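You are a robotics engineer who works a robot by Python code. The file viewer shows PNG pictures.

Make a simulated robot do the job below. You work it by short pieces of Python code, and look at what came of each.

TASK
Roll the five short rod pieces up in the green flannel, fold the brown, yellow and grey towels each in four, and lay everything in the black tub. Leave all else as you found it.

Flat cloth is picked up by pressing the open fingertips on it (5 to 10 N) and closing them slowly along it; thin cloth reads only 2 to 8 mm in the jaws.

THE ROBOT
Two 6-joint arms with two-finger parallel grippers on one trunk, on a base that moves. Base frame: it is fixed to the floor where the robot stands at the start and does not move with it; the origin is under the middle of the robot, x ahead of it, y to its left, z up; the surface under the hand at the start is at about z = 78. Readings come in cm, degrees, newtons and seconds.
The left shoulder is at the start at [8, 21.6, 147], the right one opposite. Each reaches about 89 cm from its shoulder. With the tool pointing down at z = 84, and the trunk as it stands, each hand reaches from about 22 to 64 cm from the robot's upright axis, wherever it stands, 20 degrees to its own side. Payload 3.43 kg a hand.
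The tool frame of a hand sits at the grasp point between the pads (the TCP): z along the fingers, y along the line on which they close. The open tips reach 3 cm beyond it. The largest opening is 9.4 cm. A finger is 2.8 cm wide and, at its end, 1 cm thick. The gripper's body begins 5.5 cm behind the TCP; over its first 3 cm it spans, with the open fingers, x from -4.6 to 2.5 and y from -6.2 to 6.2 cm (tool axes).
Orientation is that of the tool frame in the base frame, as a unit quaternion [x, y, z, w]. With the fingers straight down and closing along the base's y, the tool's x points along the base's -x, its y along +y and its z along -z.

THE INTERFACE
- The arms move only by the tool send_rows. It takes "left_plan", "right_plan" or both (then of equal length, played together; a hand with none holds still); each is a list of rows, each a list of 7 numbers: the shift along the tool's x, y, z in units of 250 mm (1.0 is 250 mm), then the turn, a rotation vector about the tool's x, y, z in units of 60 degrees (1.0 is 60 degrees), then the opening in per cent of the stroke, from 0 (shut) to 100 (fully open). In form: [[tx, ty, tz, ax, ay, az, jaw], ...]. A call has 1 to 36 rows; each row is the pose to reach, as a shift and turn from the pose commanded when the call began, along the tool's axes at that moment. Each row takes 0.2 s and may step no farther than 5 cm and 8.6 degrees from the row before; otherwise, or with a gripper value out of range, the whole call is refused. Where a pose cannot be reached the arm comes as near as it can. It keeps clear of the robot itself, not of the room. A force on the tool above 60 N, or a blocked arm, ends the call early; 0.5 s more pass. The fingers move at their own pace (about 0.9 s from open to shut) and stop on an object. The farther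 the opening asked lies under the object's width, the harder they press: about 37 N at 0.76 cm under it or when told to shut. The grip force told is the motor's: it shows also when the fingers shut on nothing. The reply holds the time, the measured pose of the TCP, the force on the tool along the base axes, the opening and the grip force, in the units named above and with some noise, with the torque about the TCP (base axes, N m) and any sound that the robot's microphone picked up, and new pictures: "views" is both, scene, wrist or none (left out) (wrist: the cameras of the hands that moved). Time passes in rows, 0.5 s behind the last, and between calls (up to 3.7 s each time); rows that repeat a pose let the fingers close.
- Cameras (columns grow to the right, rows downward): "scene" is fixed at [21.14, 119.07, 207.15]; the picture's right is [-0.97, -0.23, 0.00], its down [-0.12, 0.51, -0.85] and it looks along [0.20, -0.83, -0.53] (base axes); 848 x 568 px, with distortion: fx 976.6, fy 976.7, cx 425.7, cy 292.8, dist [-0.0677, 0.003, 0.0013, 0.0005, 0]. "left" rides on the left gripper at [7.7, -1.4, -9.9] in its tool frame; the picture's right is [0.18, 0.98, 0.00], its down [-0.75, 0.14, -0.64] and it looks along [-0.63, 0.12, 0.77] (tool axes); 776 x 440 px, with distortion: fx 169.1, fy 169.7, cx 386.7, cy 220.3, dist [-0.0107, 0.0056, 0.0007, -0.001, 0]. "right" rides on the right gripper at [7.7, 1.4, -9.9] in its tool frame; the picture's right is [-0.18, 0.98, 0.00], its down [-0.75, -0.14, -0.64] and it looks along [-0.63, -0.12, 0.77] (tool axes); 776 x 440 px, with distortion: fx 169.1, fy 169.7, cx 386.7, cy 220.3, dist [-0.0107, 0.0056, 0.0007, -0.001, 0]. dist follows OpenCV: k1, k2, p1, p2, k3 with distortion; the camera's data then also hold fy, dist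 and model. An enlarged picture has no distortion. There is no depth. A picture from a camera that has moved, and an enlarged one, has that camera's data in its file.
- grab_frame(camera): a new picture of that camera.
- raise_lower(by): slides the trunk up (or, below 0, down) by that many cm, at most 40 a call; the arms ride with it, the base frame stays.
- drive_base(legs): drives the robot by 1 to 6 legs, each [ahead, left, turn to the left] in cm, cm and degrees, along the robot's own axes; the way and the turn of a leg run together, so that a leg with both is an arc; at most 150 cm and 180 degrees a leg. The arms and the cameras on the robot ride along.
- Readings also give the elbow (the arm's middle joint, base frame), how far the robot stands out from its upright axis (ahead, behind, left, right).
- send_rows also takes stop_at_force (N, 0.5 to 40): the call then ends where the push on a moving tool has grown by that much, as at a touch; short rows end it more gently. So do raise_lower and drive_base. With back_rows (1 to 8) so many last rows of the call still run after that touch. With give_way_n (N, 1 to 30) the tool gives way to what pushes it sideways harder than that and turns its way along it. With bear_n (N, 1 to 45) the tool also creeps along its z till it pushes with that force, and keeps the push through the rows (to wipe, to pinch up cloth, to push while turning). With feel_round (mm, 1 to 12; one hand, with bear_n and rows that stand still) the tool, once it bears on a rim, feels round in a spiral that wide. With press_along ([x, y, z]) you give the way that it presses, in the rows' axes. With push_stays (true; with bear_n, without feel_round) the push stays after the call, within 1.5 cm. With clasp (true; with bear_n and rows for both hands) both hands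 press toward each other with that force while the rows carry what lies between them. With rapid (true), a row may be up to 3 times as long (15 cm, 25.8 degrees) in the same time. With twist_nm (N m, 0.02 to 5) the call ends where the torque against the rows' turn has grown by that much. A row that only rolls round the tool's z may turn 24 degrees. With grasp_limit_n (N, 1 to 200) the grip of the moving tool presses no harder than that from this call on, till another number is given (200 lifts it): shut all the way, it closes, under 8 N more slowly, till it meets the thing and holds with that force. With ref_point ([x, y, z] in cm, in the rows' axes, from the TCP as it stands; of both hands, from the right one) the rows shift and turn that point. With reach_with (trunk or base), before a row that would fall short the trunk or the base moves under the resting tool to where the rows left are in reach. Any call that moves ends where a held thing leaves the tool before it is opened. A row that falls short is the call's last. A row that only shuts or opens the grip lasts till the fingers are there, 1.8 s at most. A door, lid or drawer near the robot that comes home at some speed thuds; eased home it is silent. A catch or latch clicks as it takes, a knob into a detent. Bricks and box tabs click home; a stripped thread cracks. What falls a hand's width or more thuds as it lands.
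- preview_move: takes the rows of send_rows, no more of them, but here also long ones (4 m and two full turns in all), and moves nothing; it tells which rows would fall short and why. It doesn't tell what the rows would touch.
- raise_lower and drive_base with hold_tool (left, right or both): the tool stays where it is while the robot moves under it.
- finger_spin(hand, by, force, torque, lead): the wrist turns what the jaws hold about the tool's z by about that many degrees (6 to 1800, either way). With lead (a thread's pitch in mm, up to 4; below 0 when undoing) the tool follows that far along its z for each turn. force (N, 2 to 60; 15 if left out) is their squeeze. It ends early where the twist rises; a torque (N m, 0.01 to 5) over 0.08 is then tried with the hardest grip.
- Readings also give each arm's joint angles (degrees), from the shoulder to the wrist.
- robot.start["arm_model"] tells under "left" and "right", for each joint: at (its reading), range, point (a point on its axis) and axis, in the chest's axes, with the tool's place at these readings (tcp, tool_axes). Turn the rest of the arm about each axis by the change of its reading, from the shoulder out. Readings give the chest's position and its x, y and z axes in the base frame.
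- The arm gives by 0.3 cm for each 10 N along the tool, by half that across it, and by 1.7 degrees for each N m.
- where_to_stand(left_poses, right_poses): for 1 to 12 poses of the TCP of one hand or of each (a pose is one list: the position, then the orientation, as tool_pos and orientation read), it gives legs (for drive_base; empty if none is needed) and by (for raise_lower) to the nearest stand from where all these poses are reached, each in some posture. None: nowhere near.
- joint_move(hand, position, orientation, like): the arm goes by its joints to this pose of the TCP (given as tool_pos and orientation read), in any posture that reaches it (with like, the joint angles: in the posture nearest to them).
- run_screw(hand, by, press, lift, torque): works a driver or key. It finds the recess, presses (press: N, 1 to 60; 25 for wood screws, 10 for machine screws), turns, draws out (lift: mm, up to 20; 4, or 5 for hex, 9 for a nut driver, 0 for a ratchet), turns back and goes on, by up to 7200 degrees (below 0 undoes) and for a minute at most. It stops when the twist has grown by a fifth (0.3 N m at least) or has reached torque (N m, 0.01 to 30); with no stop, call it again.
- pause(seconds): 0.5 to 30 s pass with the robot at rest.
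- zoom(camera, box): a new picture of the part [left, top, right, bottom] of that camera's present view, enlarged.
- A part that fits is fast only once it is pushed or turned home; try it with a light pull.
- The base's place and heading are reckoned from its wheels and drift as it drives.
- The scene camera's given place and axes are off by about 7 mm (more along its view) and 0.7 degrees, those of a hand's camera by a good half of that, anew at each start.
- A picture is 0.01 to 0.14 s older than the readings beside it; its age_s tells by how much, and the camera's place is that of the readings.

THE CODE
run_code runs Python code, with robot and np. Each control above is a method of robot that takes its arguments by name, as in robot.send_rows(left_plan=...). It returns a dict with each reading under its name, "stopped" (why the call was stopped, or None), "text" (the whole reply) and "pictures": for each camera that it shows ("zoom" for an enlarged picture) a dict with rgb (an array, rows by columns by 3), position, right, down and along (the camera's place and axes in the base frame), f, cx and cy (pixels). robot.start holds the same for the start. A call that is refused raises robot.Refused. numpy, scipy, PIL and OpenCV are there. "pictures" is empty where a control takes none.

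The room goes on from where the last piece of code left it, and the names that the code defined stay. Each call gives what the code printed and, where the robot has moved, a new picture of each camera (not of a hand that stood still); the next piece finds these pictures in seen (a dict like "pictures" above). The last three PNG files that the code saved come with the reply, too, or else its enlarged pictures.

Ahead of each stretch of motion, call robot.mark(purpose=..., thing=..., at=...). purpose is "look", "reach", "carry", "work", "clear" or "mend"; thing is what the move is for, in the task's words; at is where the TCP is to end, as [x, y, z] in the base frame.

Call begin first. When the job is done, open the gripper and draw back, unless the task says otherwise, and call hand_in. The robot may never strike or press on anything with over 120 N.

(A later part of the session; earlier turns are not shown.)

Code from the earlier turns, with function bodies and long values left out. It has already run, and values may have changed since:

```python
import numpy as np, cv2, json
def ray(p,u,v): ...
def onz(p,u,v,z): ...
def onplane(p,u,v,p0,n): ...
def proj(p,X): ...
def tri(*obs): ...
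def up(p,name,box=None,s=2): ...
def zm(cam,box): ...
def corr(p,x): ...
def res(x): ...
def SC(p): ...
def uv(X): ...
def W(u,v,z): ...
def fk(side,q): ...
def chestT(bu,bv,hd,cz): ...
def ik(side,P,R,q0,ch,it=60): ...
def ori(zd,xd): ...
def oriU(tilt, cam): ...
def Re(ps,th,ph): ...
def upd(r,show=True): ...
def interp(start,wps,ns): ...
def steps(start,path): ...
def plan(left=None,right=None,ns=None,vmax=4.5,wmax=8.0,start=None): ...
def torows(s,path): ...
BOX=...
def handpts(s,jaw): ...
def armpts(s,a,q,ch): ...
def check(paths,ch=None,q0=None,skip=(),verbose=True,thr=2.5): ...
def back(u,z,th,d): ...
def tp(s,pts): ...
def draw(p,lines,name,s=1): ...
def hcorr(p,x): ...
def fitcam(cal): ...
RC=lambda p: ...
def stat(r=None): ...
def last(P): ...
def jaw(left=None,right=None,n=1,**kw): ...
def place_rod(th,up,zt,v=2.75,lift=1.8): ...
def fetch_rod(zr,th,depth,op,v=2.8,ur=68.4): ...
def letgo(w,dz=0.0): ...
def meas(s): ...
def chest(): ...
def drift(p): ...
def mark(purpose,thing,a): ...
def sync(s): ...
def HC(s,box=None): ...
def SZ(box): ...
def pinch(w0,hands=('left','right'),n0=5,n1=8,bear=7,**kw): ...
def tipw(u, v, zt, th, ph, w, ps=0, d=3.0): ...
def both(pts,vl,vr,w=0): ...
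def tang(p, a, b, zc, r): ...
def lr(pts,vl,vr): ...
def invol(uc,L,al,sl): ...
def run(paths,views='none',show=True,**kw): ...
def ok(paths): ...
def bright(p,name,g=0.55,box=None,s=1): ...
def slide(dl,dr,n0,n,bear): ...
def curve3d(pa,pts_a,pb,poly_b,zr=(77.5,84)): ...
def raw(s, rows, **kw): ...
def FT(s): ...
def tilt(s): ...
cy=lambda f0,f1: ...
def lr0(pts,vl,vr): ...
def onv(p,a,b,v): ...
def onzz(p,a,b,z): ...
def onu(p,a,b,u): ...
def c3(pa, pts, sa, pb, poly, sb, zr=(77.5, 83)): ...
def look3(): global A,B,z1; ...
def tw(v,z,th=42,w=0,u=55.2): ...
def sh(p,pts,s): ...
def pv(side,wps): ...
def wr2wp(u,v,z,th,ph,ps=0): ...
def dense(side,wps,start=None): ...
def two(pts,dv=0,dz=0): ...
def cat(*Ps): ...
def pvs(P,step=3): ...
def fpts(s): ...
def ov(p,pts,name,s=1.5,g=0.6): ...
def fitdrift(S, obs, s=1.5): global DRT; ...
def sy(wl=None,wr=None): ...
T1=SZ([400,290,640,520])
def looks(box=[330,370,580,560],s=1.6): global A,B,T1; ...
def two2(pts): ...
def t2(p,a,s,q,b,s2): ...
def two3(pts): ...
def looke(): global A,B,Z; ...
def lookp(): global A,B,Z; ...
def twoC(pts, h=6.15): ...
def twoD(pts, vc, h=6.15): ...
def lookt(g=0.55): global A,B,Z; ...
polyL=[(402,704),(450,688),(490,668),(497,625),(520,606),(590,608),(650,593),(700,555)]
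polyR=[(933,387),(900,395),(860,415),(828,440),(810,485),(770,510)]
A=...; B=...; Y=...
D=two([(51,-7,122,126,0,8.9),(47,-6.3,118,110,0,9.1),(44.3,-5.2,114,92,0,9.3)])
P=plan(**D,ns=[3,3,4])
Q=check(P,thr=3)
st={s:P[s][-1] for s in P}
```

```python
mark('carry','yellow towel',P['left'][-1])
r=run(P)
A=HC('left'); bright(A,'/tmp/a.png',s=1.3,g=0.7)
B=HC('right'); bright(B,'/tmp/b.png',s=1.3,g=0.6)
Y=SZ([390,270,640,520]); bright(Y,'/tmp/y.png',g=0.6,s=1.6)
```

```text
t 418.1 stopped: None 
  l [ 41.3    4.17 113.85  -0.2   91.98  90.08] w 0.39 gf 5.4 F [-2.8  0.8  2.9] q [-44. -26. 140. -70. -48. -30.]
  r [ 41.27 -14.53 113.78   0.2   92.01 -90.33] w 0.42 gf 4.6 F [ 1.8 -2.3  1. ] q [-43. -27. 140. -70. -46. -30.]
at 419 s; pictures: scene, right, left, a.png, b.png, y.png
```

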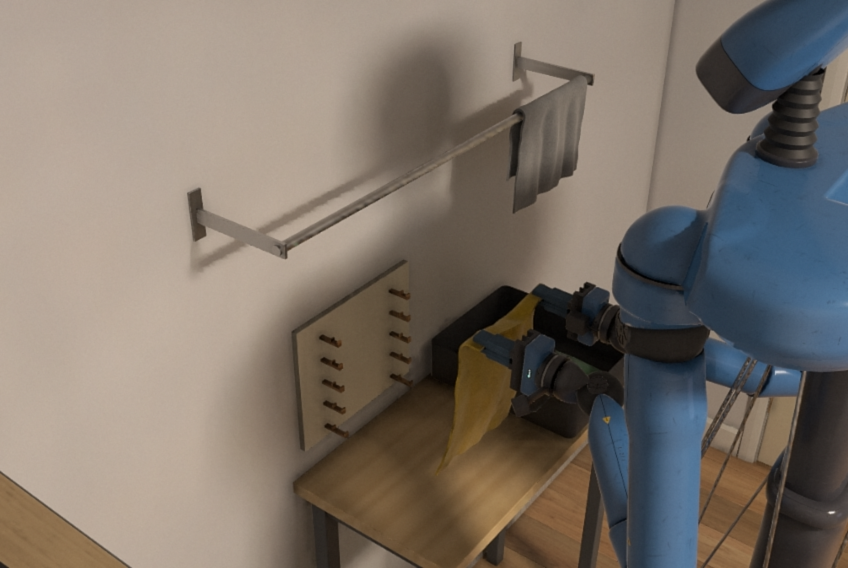

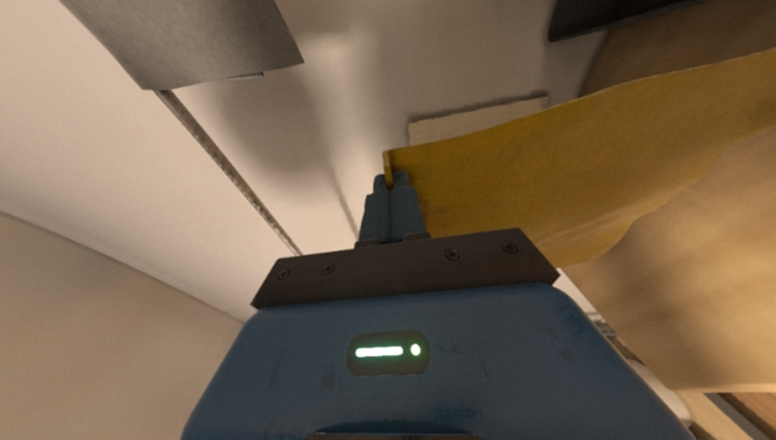

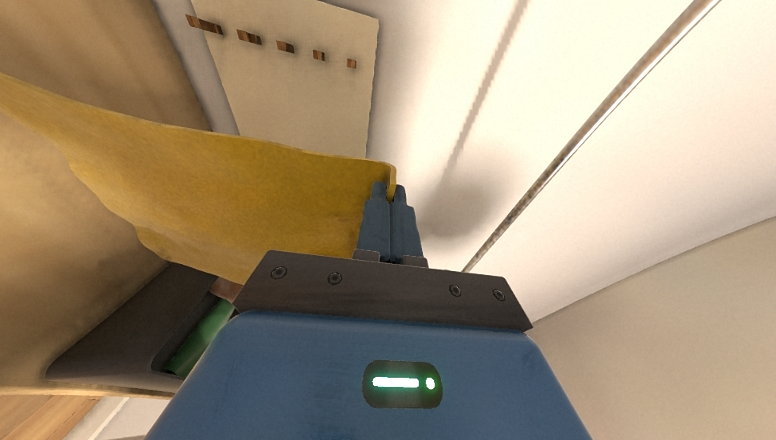

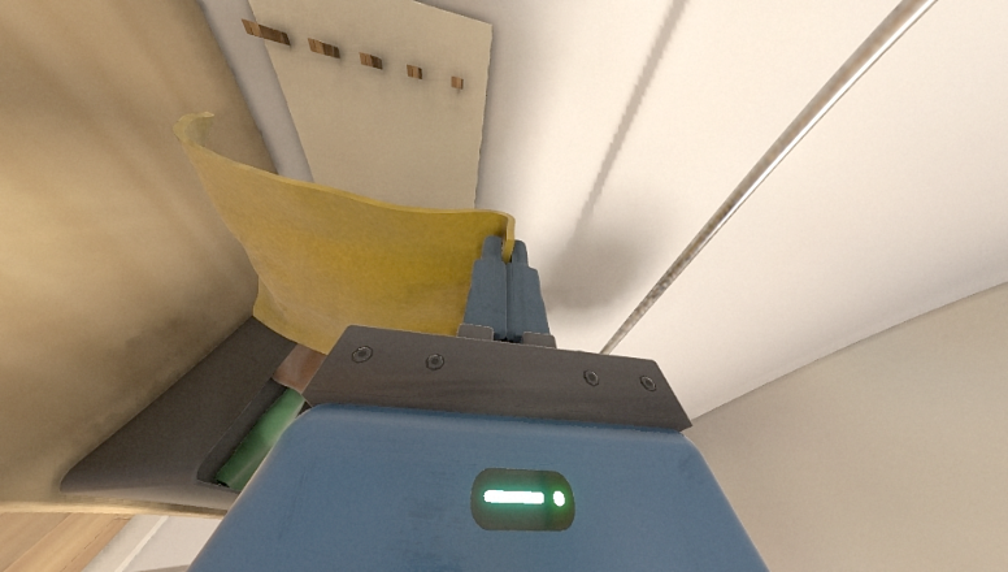

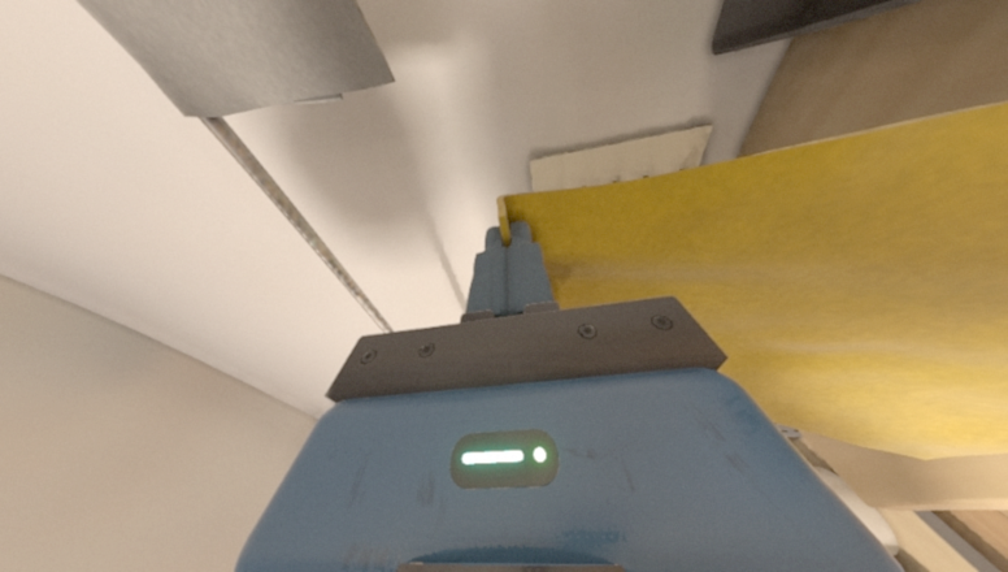

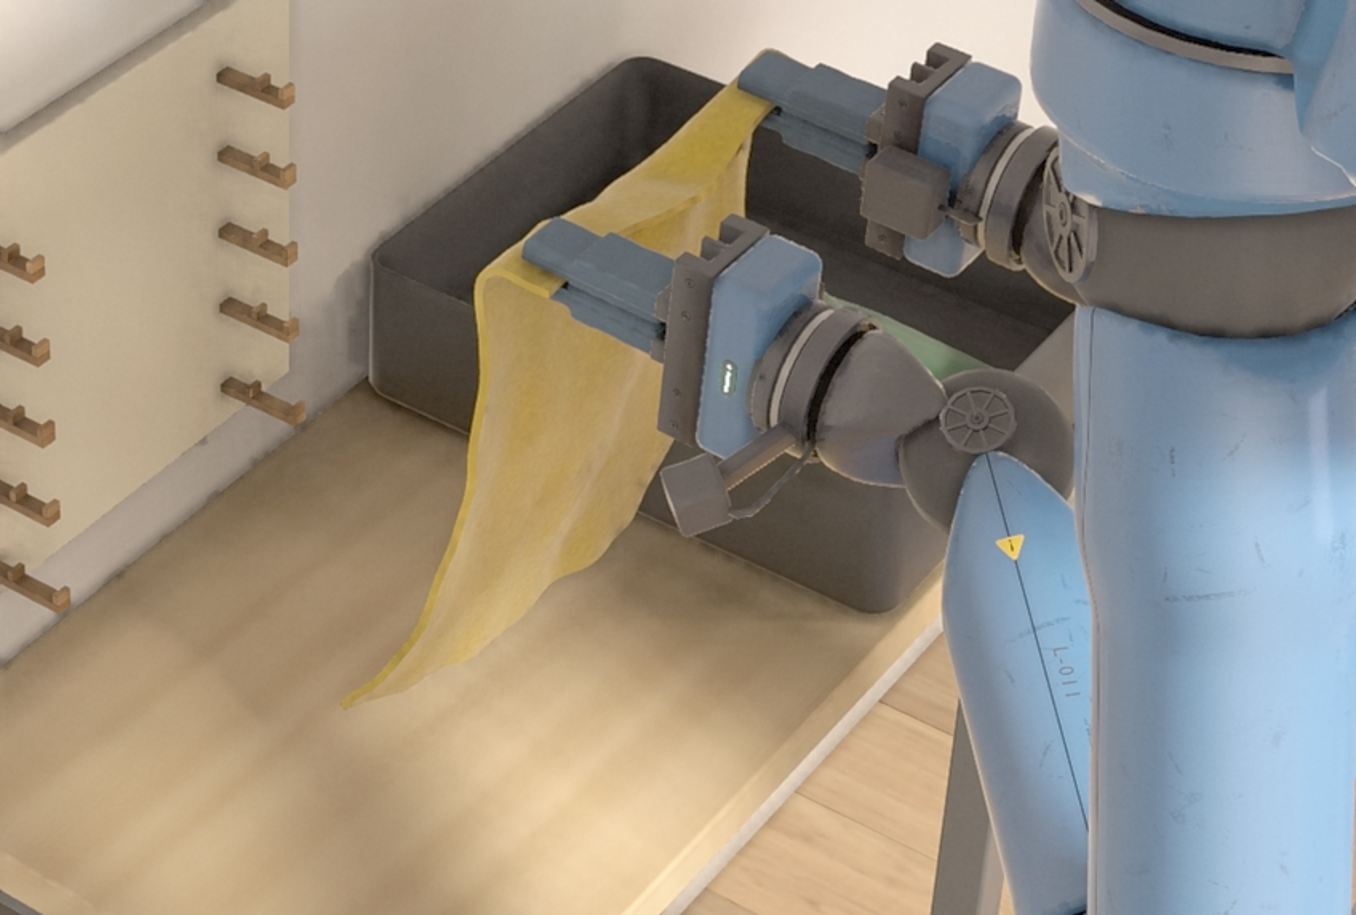

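```python
A=HC('left'); bright(A,'/tmp/a.png',s=1.3,g=0.7)
B=HC('right'); bright(B,'/tmp/b.png',s=1.3,g=0.6)
Y=SZ([390,270,640,520]); bright(Y,'/tmp/y.png',g=0.6,s=1.6)
stat()
```

```text
l [ 41.3    4.17 113.85  -0.2   91.98  90.08] w 0.39 gf 5.4 F [-2.8  0.8  2.9] q [-44. -26. 140. -70. -48. -30.]
  r [ 41.27 -14.53 113.78   0.2   92.01 -90.33] w 0.42 gf 4.6 F [ 1.8 -2.3  1. ] q [-43. -27. 140. -70. -46. -30.]
at 424 s; pictures: a.png, b.png, y.png
```

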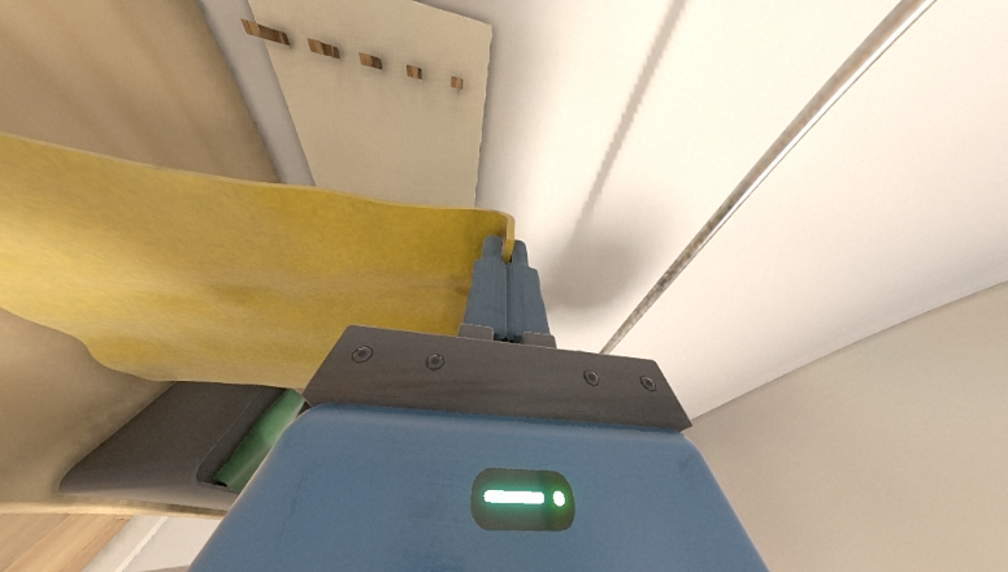

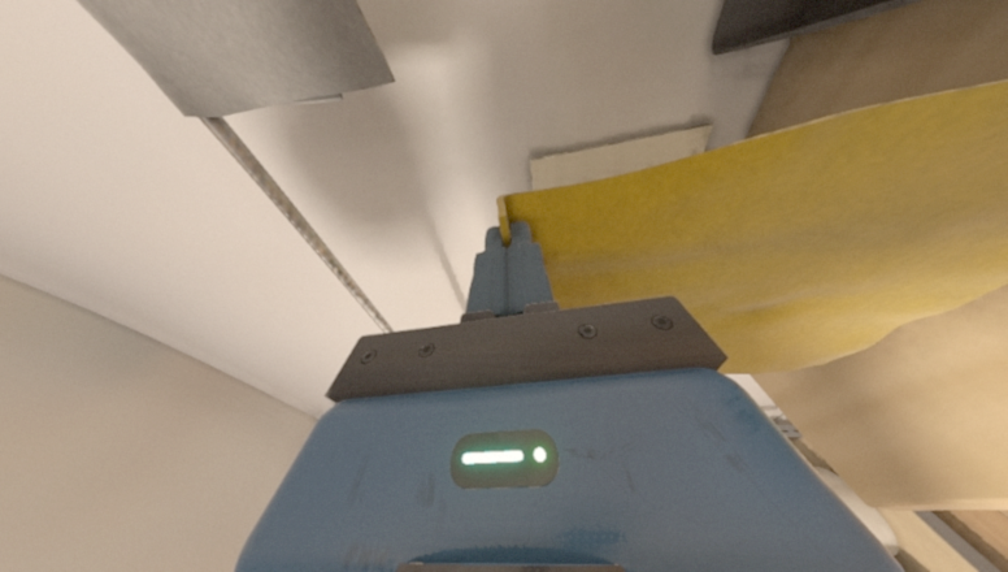

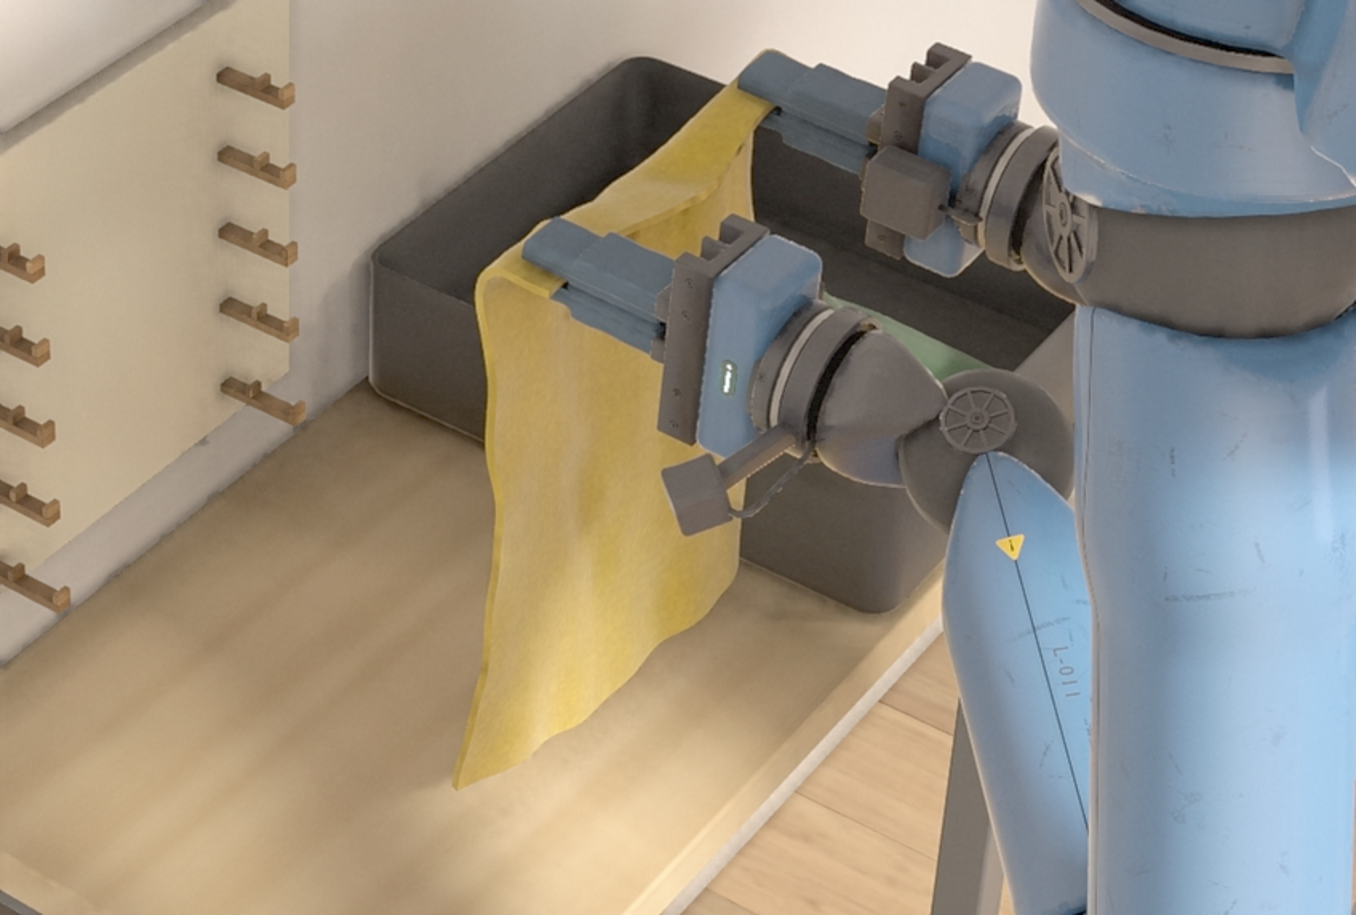

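```python
for v in (6.3,6.8,7.5): print('L',v,onv(Y,456/1.6,789/1.6,v))
for v in (-16.8,-17.3,-18): print('R',v,onv(Y,738/1.6,572/1.6,v))
Y=SZ([390,270,640,520]); bright(Y,'/tmp/y.png',g=0.6,s=1.6)
```

```text
L 6.3 [46.3   6.3  81.09]
L 6.8 [45.96  6.8  81.66]
L 7.5 [45.48  7.5  82.45]
R -16.8 [ 43.84 -16.8   81.35]
R -17.3 [ 44.11 -17.3   80.88]
R -18 [ 44.49 -18.    80.22]
at 424 s; pictures: y.png
```

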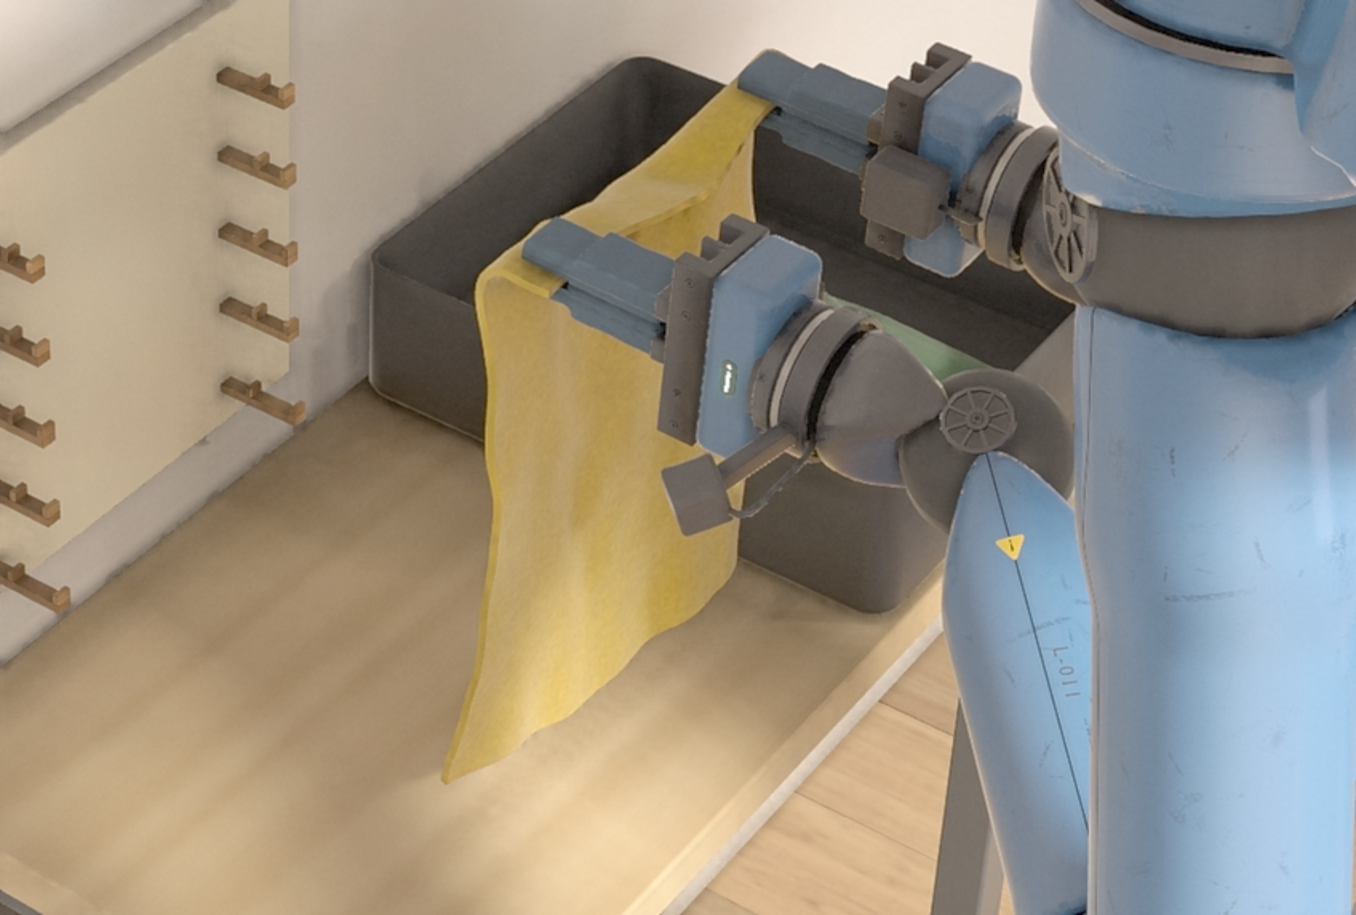

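```python
sy(0,0)
v0=-2.0
D2=two([(43.4,v0,112.4,88,0,9.35),(43.6,v0,111.0,87,0,9.4),(46.6,v0,109.6,82,0,9.4),(51,v0,106.2,70,0,9.4),(56.5,v0,100.9,58,0,9.4),(61,v0,96.3,48,0,9.4)])
P=plan(**D2,ns=[7,3,3,3,4,4]); Q=check(P,thr=3)
if ok(P):
    mark('work','yellow towel',P['left'][-1])
    r=run(P)
    looks([340,340,590,540])
```

```text
left 24 rows; ik err 0.01 @ 23 qmin [-44. -32. 111. -70. -68. -76.] qmax [-15.   4. 143. -12. -43. -30.] dq 7.0 {}
right 24 rows; ik err 0.01 @ 23 qmin [-52. -27. 107. -70. -69. -68.] qmax [-23.   7. 140. -18. -47. -30.] dq 7.0 {}
 arm gap 9.5 @ 4
t 429.6 stopped: None 
  l [58.76  7.54 98.33  0.11 48.02 90.4 ] w 0.39 gf 5.4 F [-1.3 -0.5  0.9] q [-14.   4. 111. -12. -68. -76.]
  r [ 58.84 -11.32  98.43   0.11  48.02 -89.6 ] w 0.42 gf 5.1 F [ 0.4 -0.2  0.3] q [-23.   7. 107. -18. -69. -67.]
at 430 s; pictures: scene, right, left, a.png, b.png, t1.png
```

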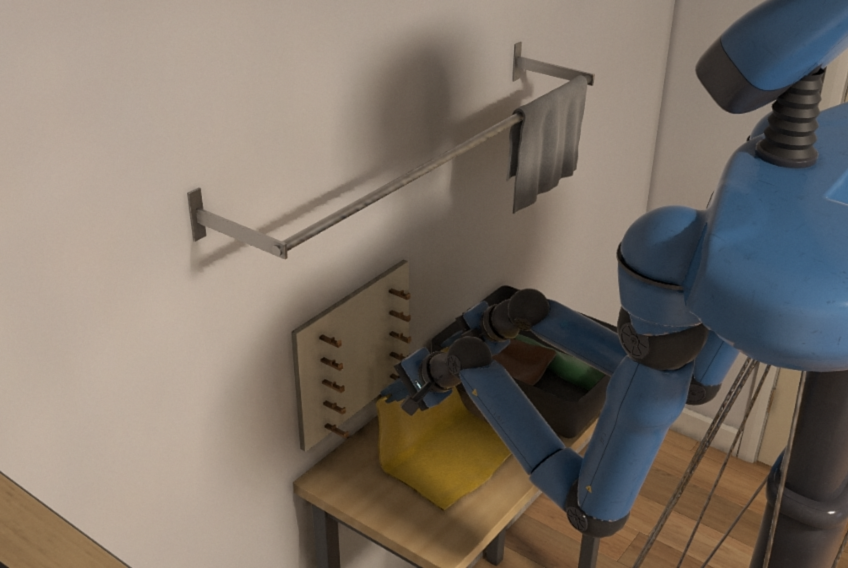

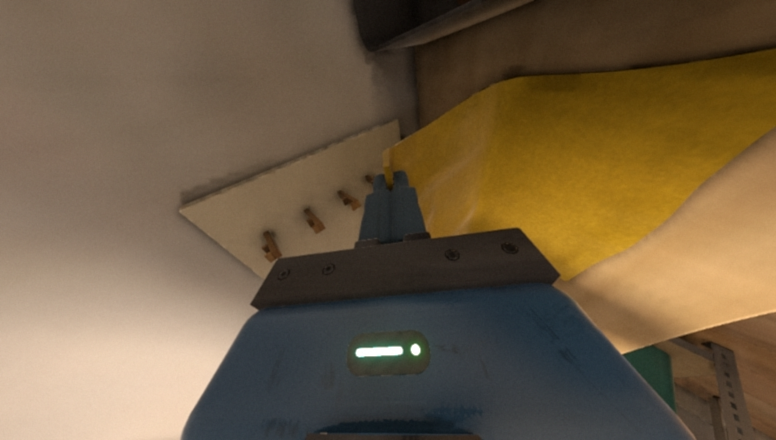

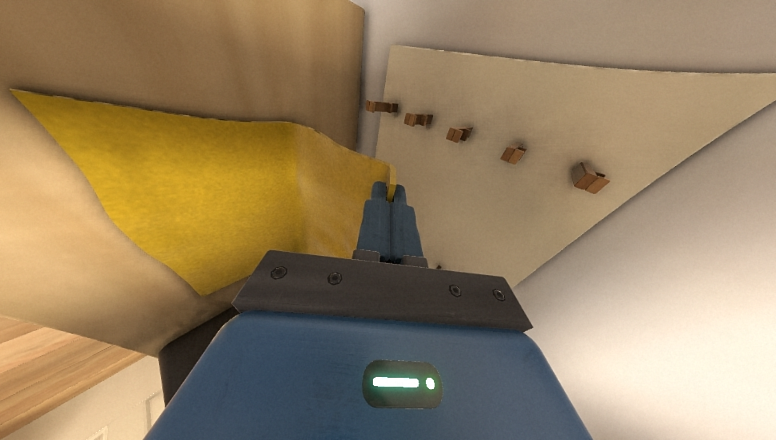

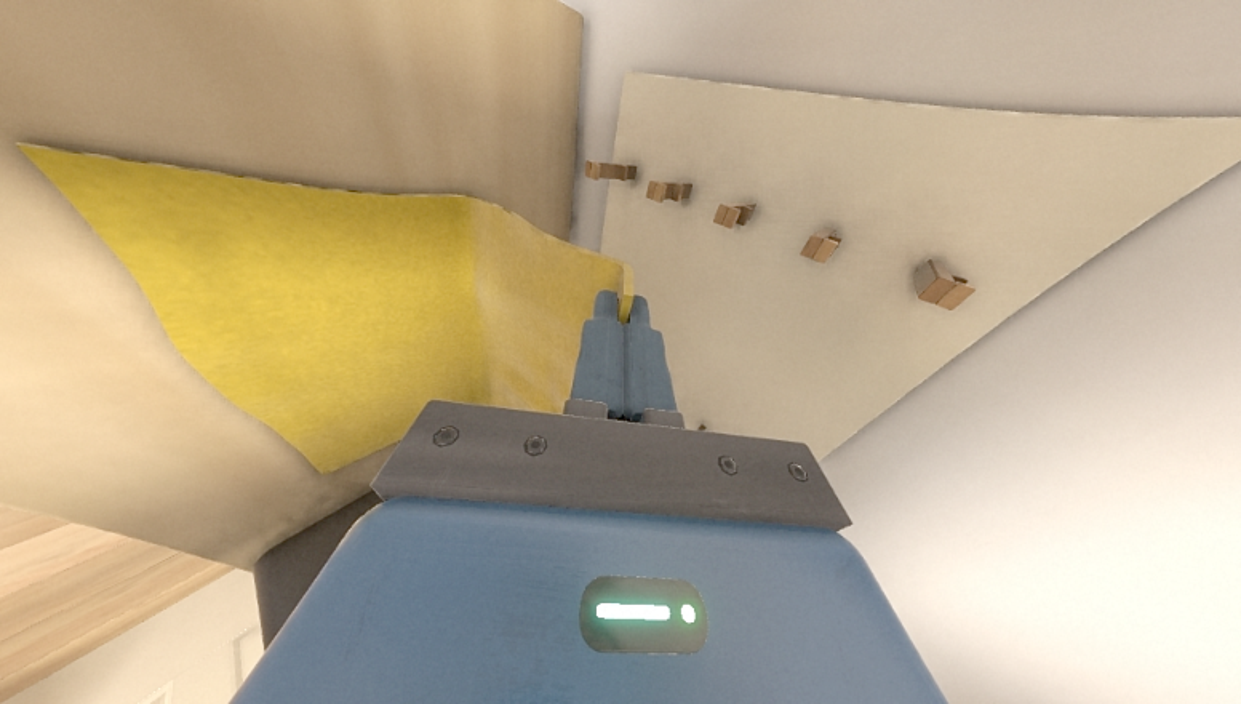

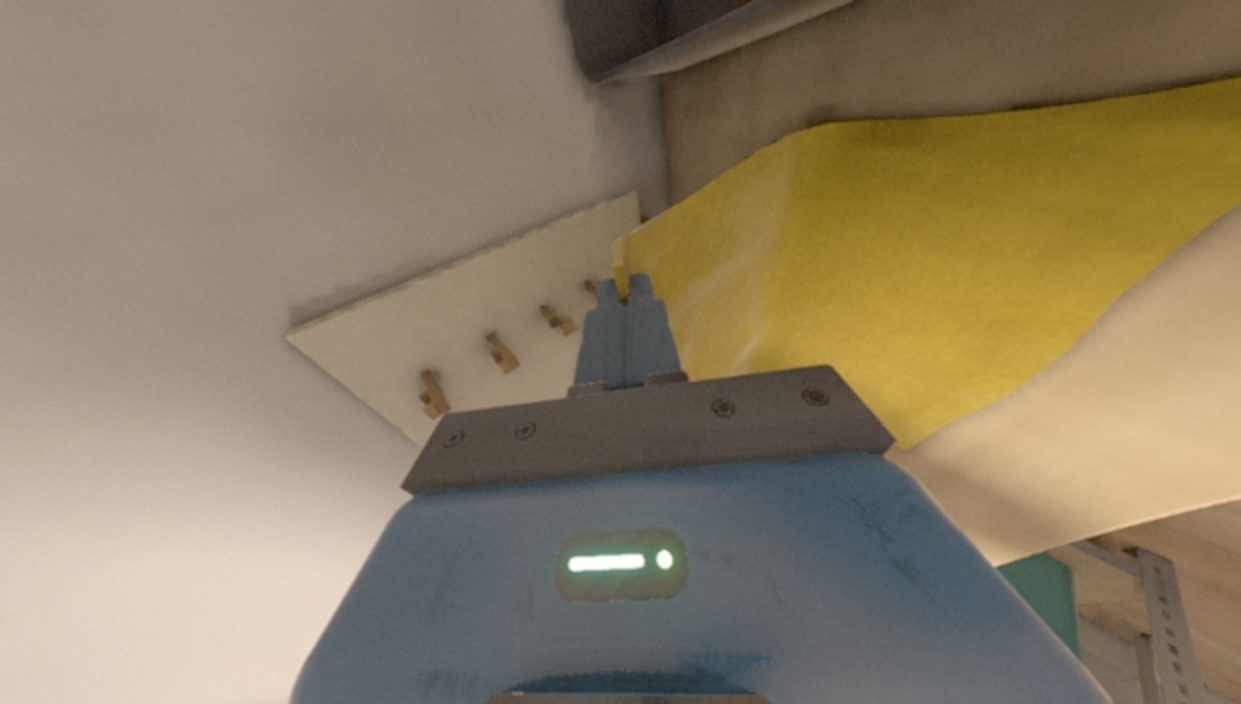

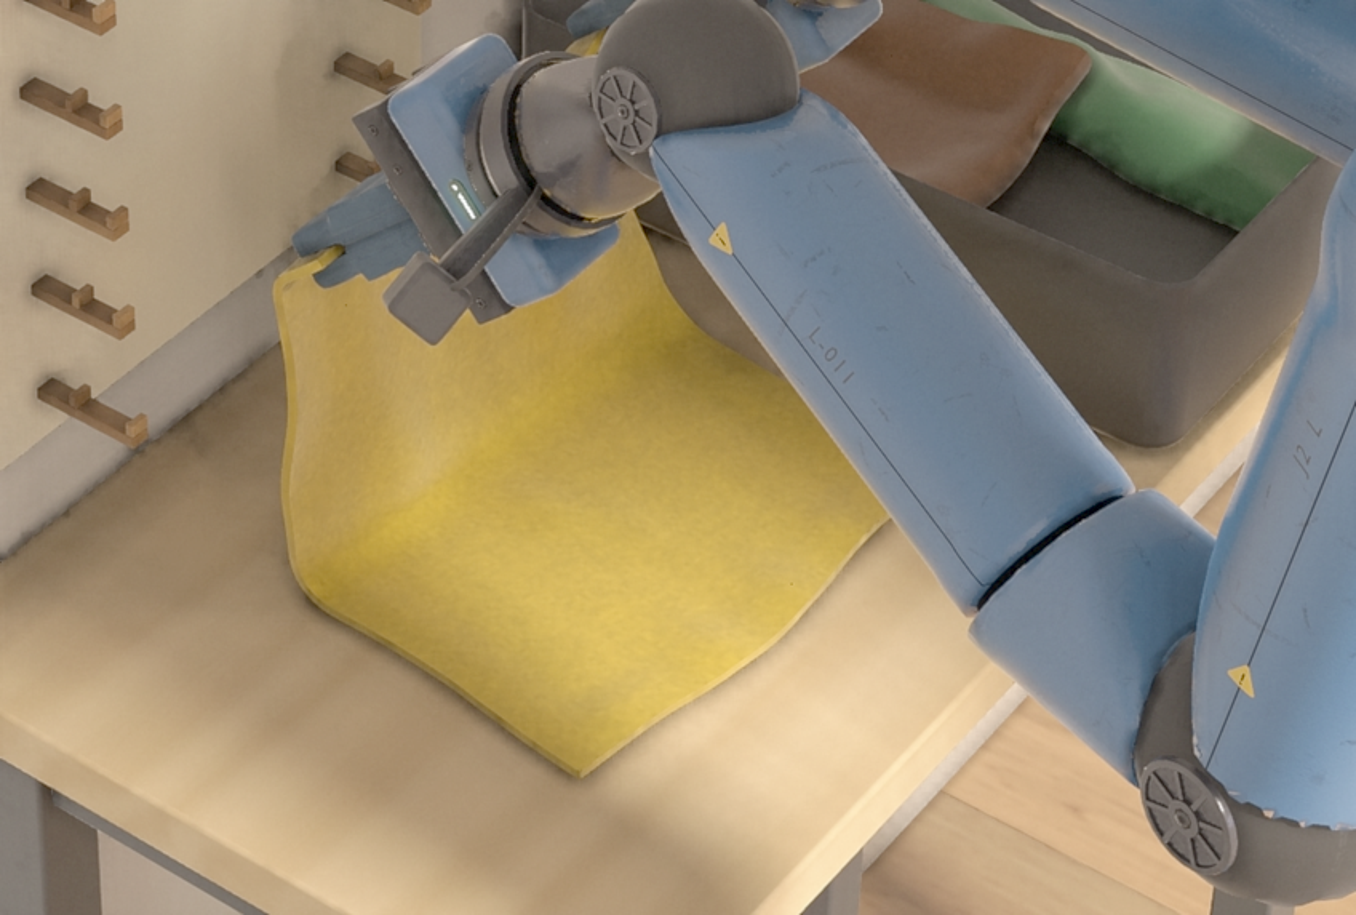

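```python
s=1.6
print('near L',onzz(T1,582/s,772/s,78.5).round(2),onzz(A,18/s,144/s,78.4).round(2))
print('near R',onzz(A,325/s,473/s,78.4).round(2))
print('hem T1',[onzz(T1,x/s,y/s,78.5).round(1) for x,y in [(660,715),(770,642),(830,575),(885,520)]])
print('hem A',[onzz(A,x/s,y/s,78.4).round(1) for x,y in [(70,200),(130,275),(180,352),(240,405)]])
print('right edge B',[onzz(B,x/s,y/s,78.5).round(1) for x,y in [(1235,78),(1050,108),(900,118),(830,123)]])
E=c3(T1,[(582,772),(500,720),(420,665),(360,630),(320,604),(298,570),(287,500),(290,420),(287,350),(277,290),(300,265),(335,252)],s,A,[(18,144),(150,163),(300,186),(400,196),(465,196),(500,207),(540,232),(590,252),(628,263),(628,290)],s,zr=(77.5,99))
for e in E: print(e)
X=np.array([e[0] for e in E]); print(np.cumsum(np.linalg.norm(np.diff(X,axis=0),axis=1)).round(1))
A2=HC('left',[340,140,430,220]); bright(A2,'/tmp/a.png',s=1.2,g=0.6)
B2=HC('right',[345,130,435,210]); bright(B2,'/tmp/b.png',s=1.2,g=0.6)
```

```text
near L [45.83 10.13 78.5 ] [45.72 10.28 78.4 ]
near R [ 44.28 -14.66  78.4 ]
hem T1 [array([45.2,  5.5, 78.5]), array([44.1, -0.8, 78.5]), array([44.4, -5.8, 78.5]), array([ 44.4, -10.2,  78.5])]
hem A [array([45.5,  8.5, 78.4]), array([44.9,  5.3, 78.4]), array([44. ,  0.8, 78.4]), array([43.9, -4.1, 78.4])]
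right edge B [array([ 47.1, -14.7,  78.5]), array([ 50.4, -14.9,  78.5]), array([ 55.6, -15.4,  78.5]), array([ 59.1, -15.7,  78.5])]
(array([45.73, 10.27, 78.67]), np.float64(1.3))
(array([50.3,  9.7, 78.4]), np.float64(0.1))
(array([54.97,  9.03, 78.25]), np.float64(0.0))
(array([58.4 ,  8.74, 78.04]), np.float64(0.0))
(array([60.5 ,  8.81, 78.37]), np.float64(0.1))
(array([61.61,  8.89, 79.72]), np.float64(0.0))
(array([61.91,  9.16, 83.62]), np.float64(0.0))
(array([61.7 ,  9.12, 88.03]), np.float64(0.0))
(array([61.33,  9.67, 92.26]), np.float64(0.0))
(array([61.39, 10.15, 95.62]), np.float64(0.0))
(array([60.8 ,  9.39, 96.7 ]), np.float64(0.0))
(array([58.45, 10.05, 98.89]), np.float64(12.5))
[ 4.6  9.3 12.8 14.9 16.7 20.6 25.  29.3 32.7 34.1 37.4]
at 430 s; pictures: a.png, b.png
```

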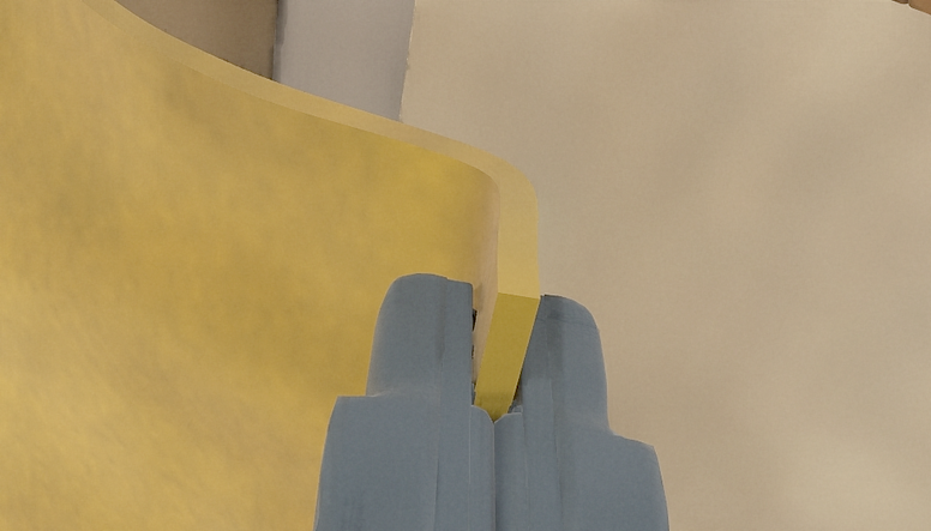

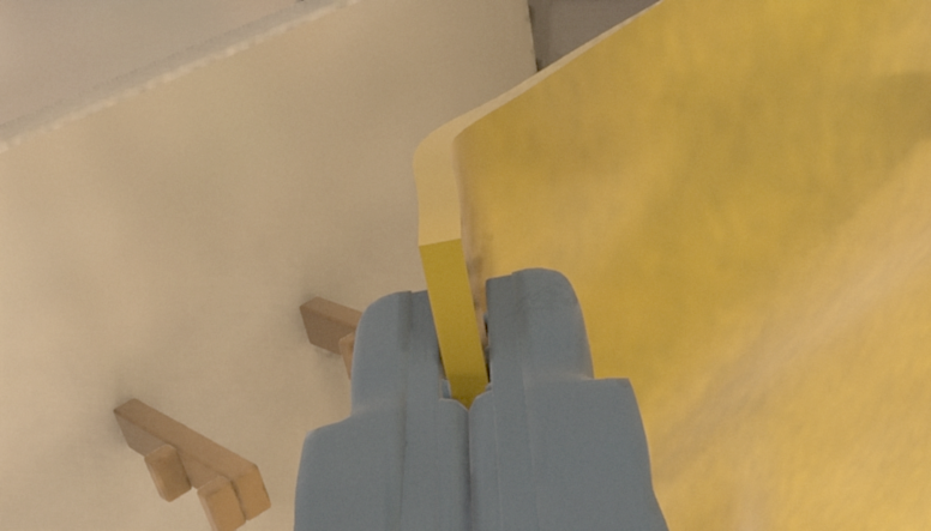

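```python
sy(0,0)
vL,vR=7.5,-11.45
D=two3([(63.2,62.4,94.6,94.5,45,0),(61.4,60.4,92.3,92.3,45,0),(57.3,56.2,88.3,88.3,47,0),(52.4,51.2,84,84,50,0)])
P=plan(**D,ns=[4,3,4,5]); Q=check(P,thr=3)
if ok(P):
    mark('work','yellow towel',P['left'][-1])
    r=run(P)
    looks([340,380,560,540])
```

```text
left 16 rows; ik err 0.01 @ 3 qmin [-19. -12. 104. -21. -69. -77.] qmax [-13.   8. 110. -10. -45. -62.] dq 3.0 {}
right 16 rows; ik err 0.01 @ 1 qmin [-31. -10. 102. -30. -70. -68.] qmax [-22.  10. 106. -16. -50. -49.] dq 3.0 {'tubL': (1.6, 15, 64), 'tubN': (2.4, 15, 64)}
 arm gap 9.7 @ 0
t 433.6 stopped: None 
  l [50.06  7.41 86.03  0.12 49.92 89.68] w 0.39 gf 5.3 F [-1.3  0.7  2.2] q [-19. -12. 104. -21. -46. -62.]
  r [ 48.91 -11.54  85.88   0.04  49.91 -90.23] w 0.42 gf 5.4 F [ 0.5 -0.7  0.6] q [-31. -10. 102. -30. -50. -49.]
at 434 s; pictures: scene, right, left, a.png, b.png, t1.png
```

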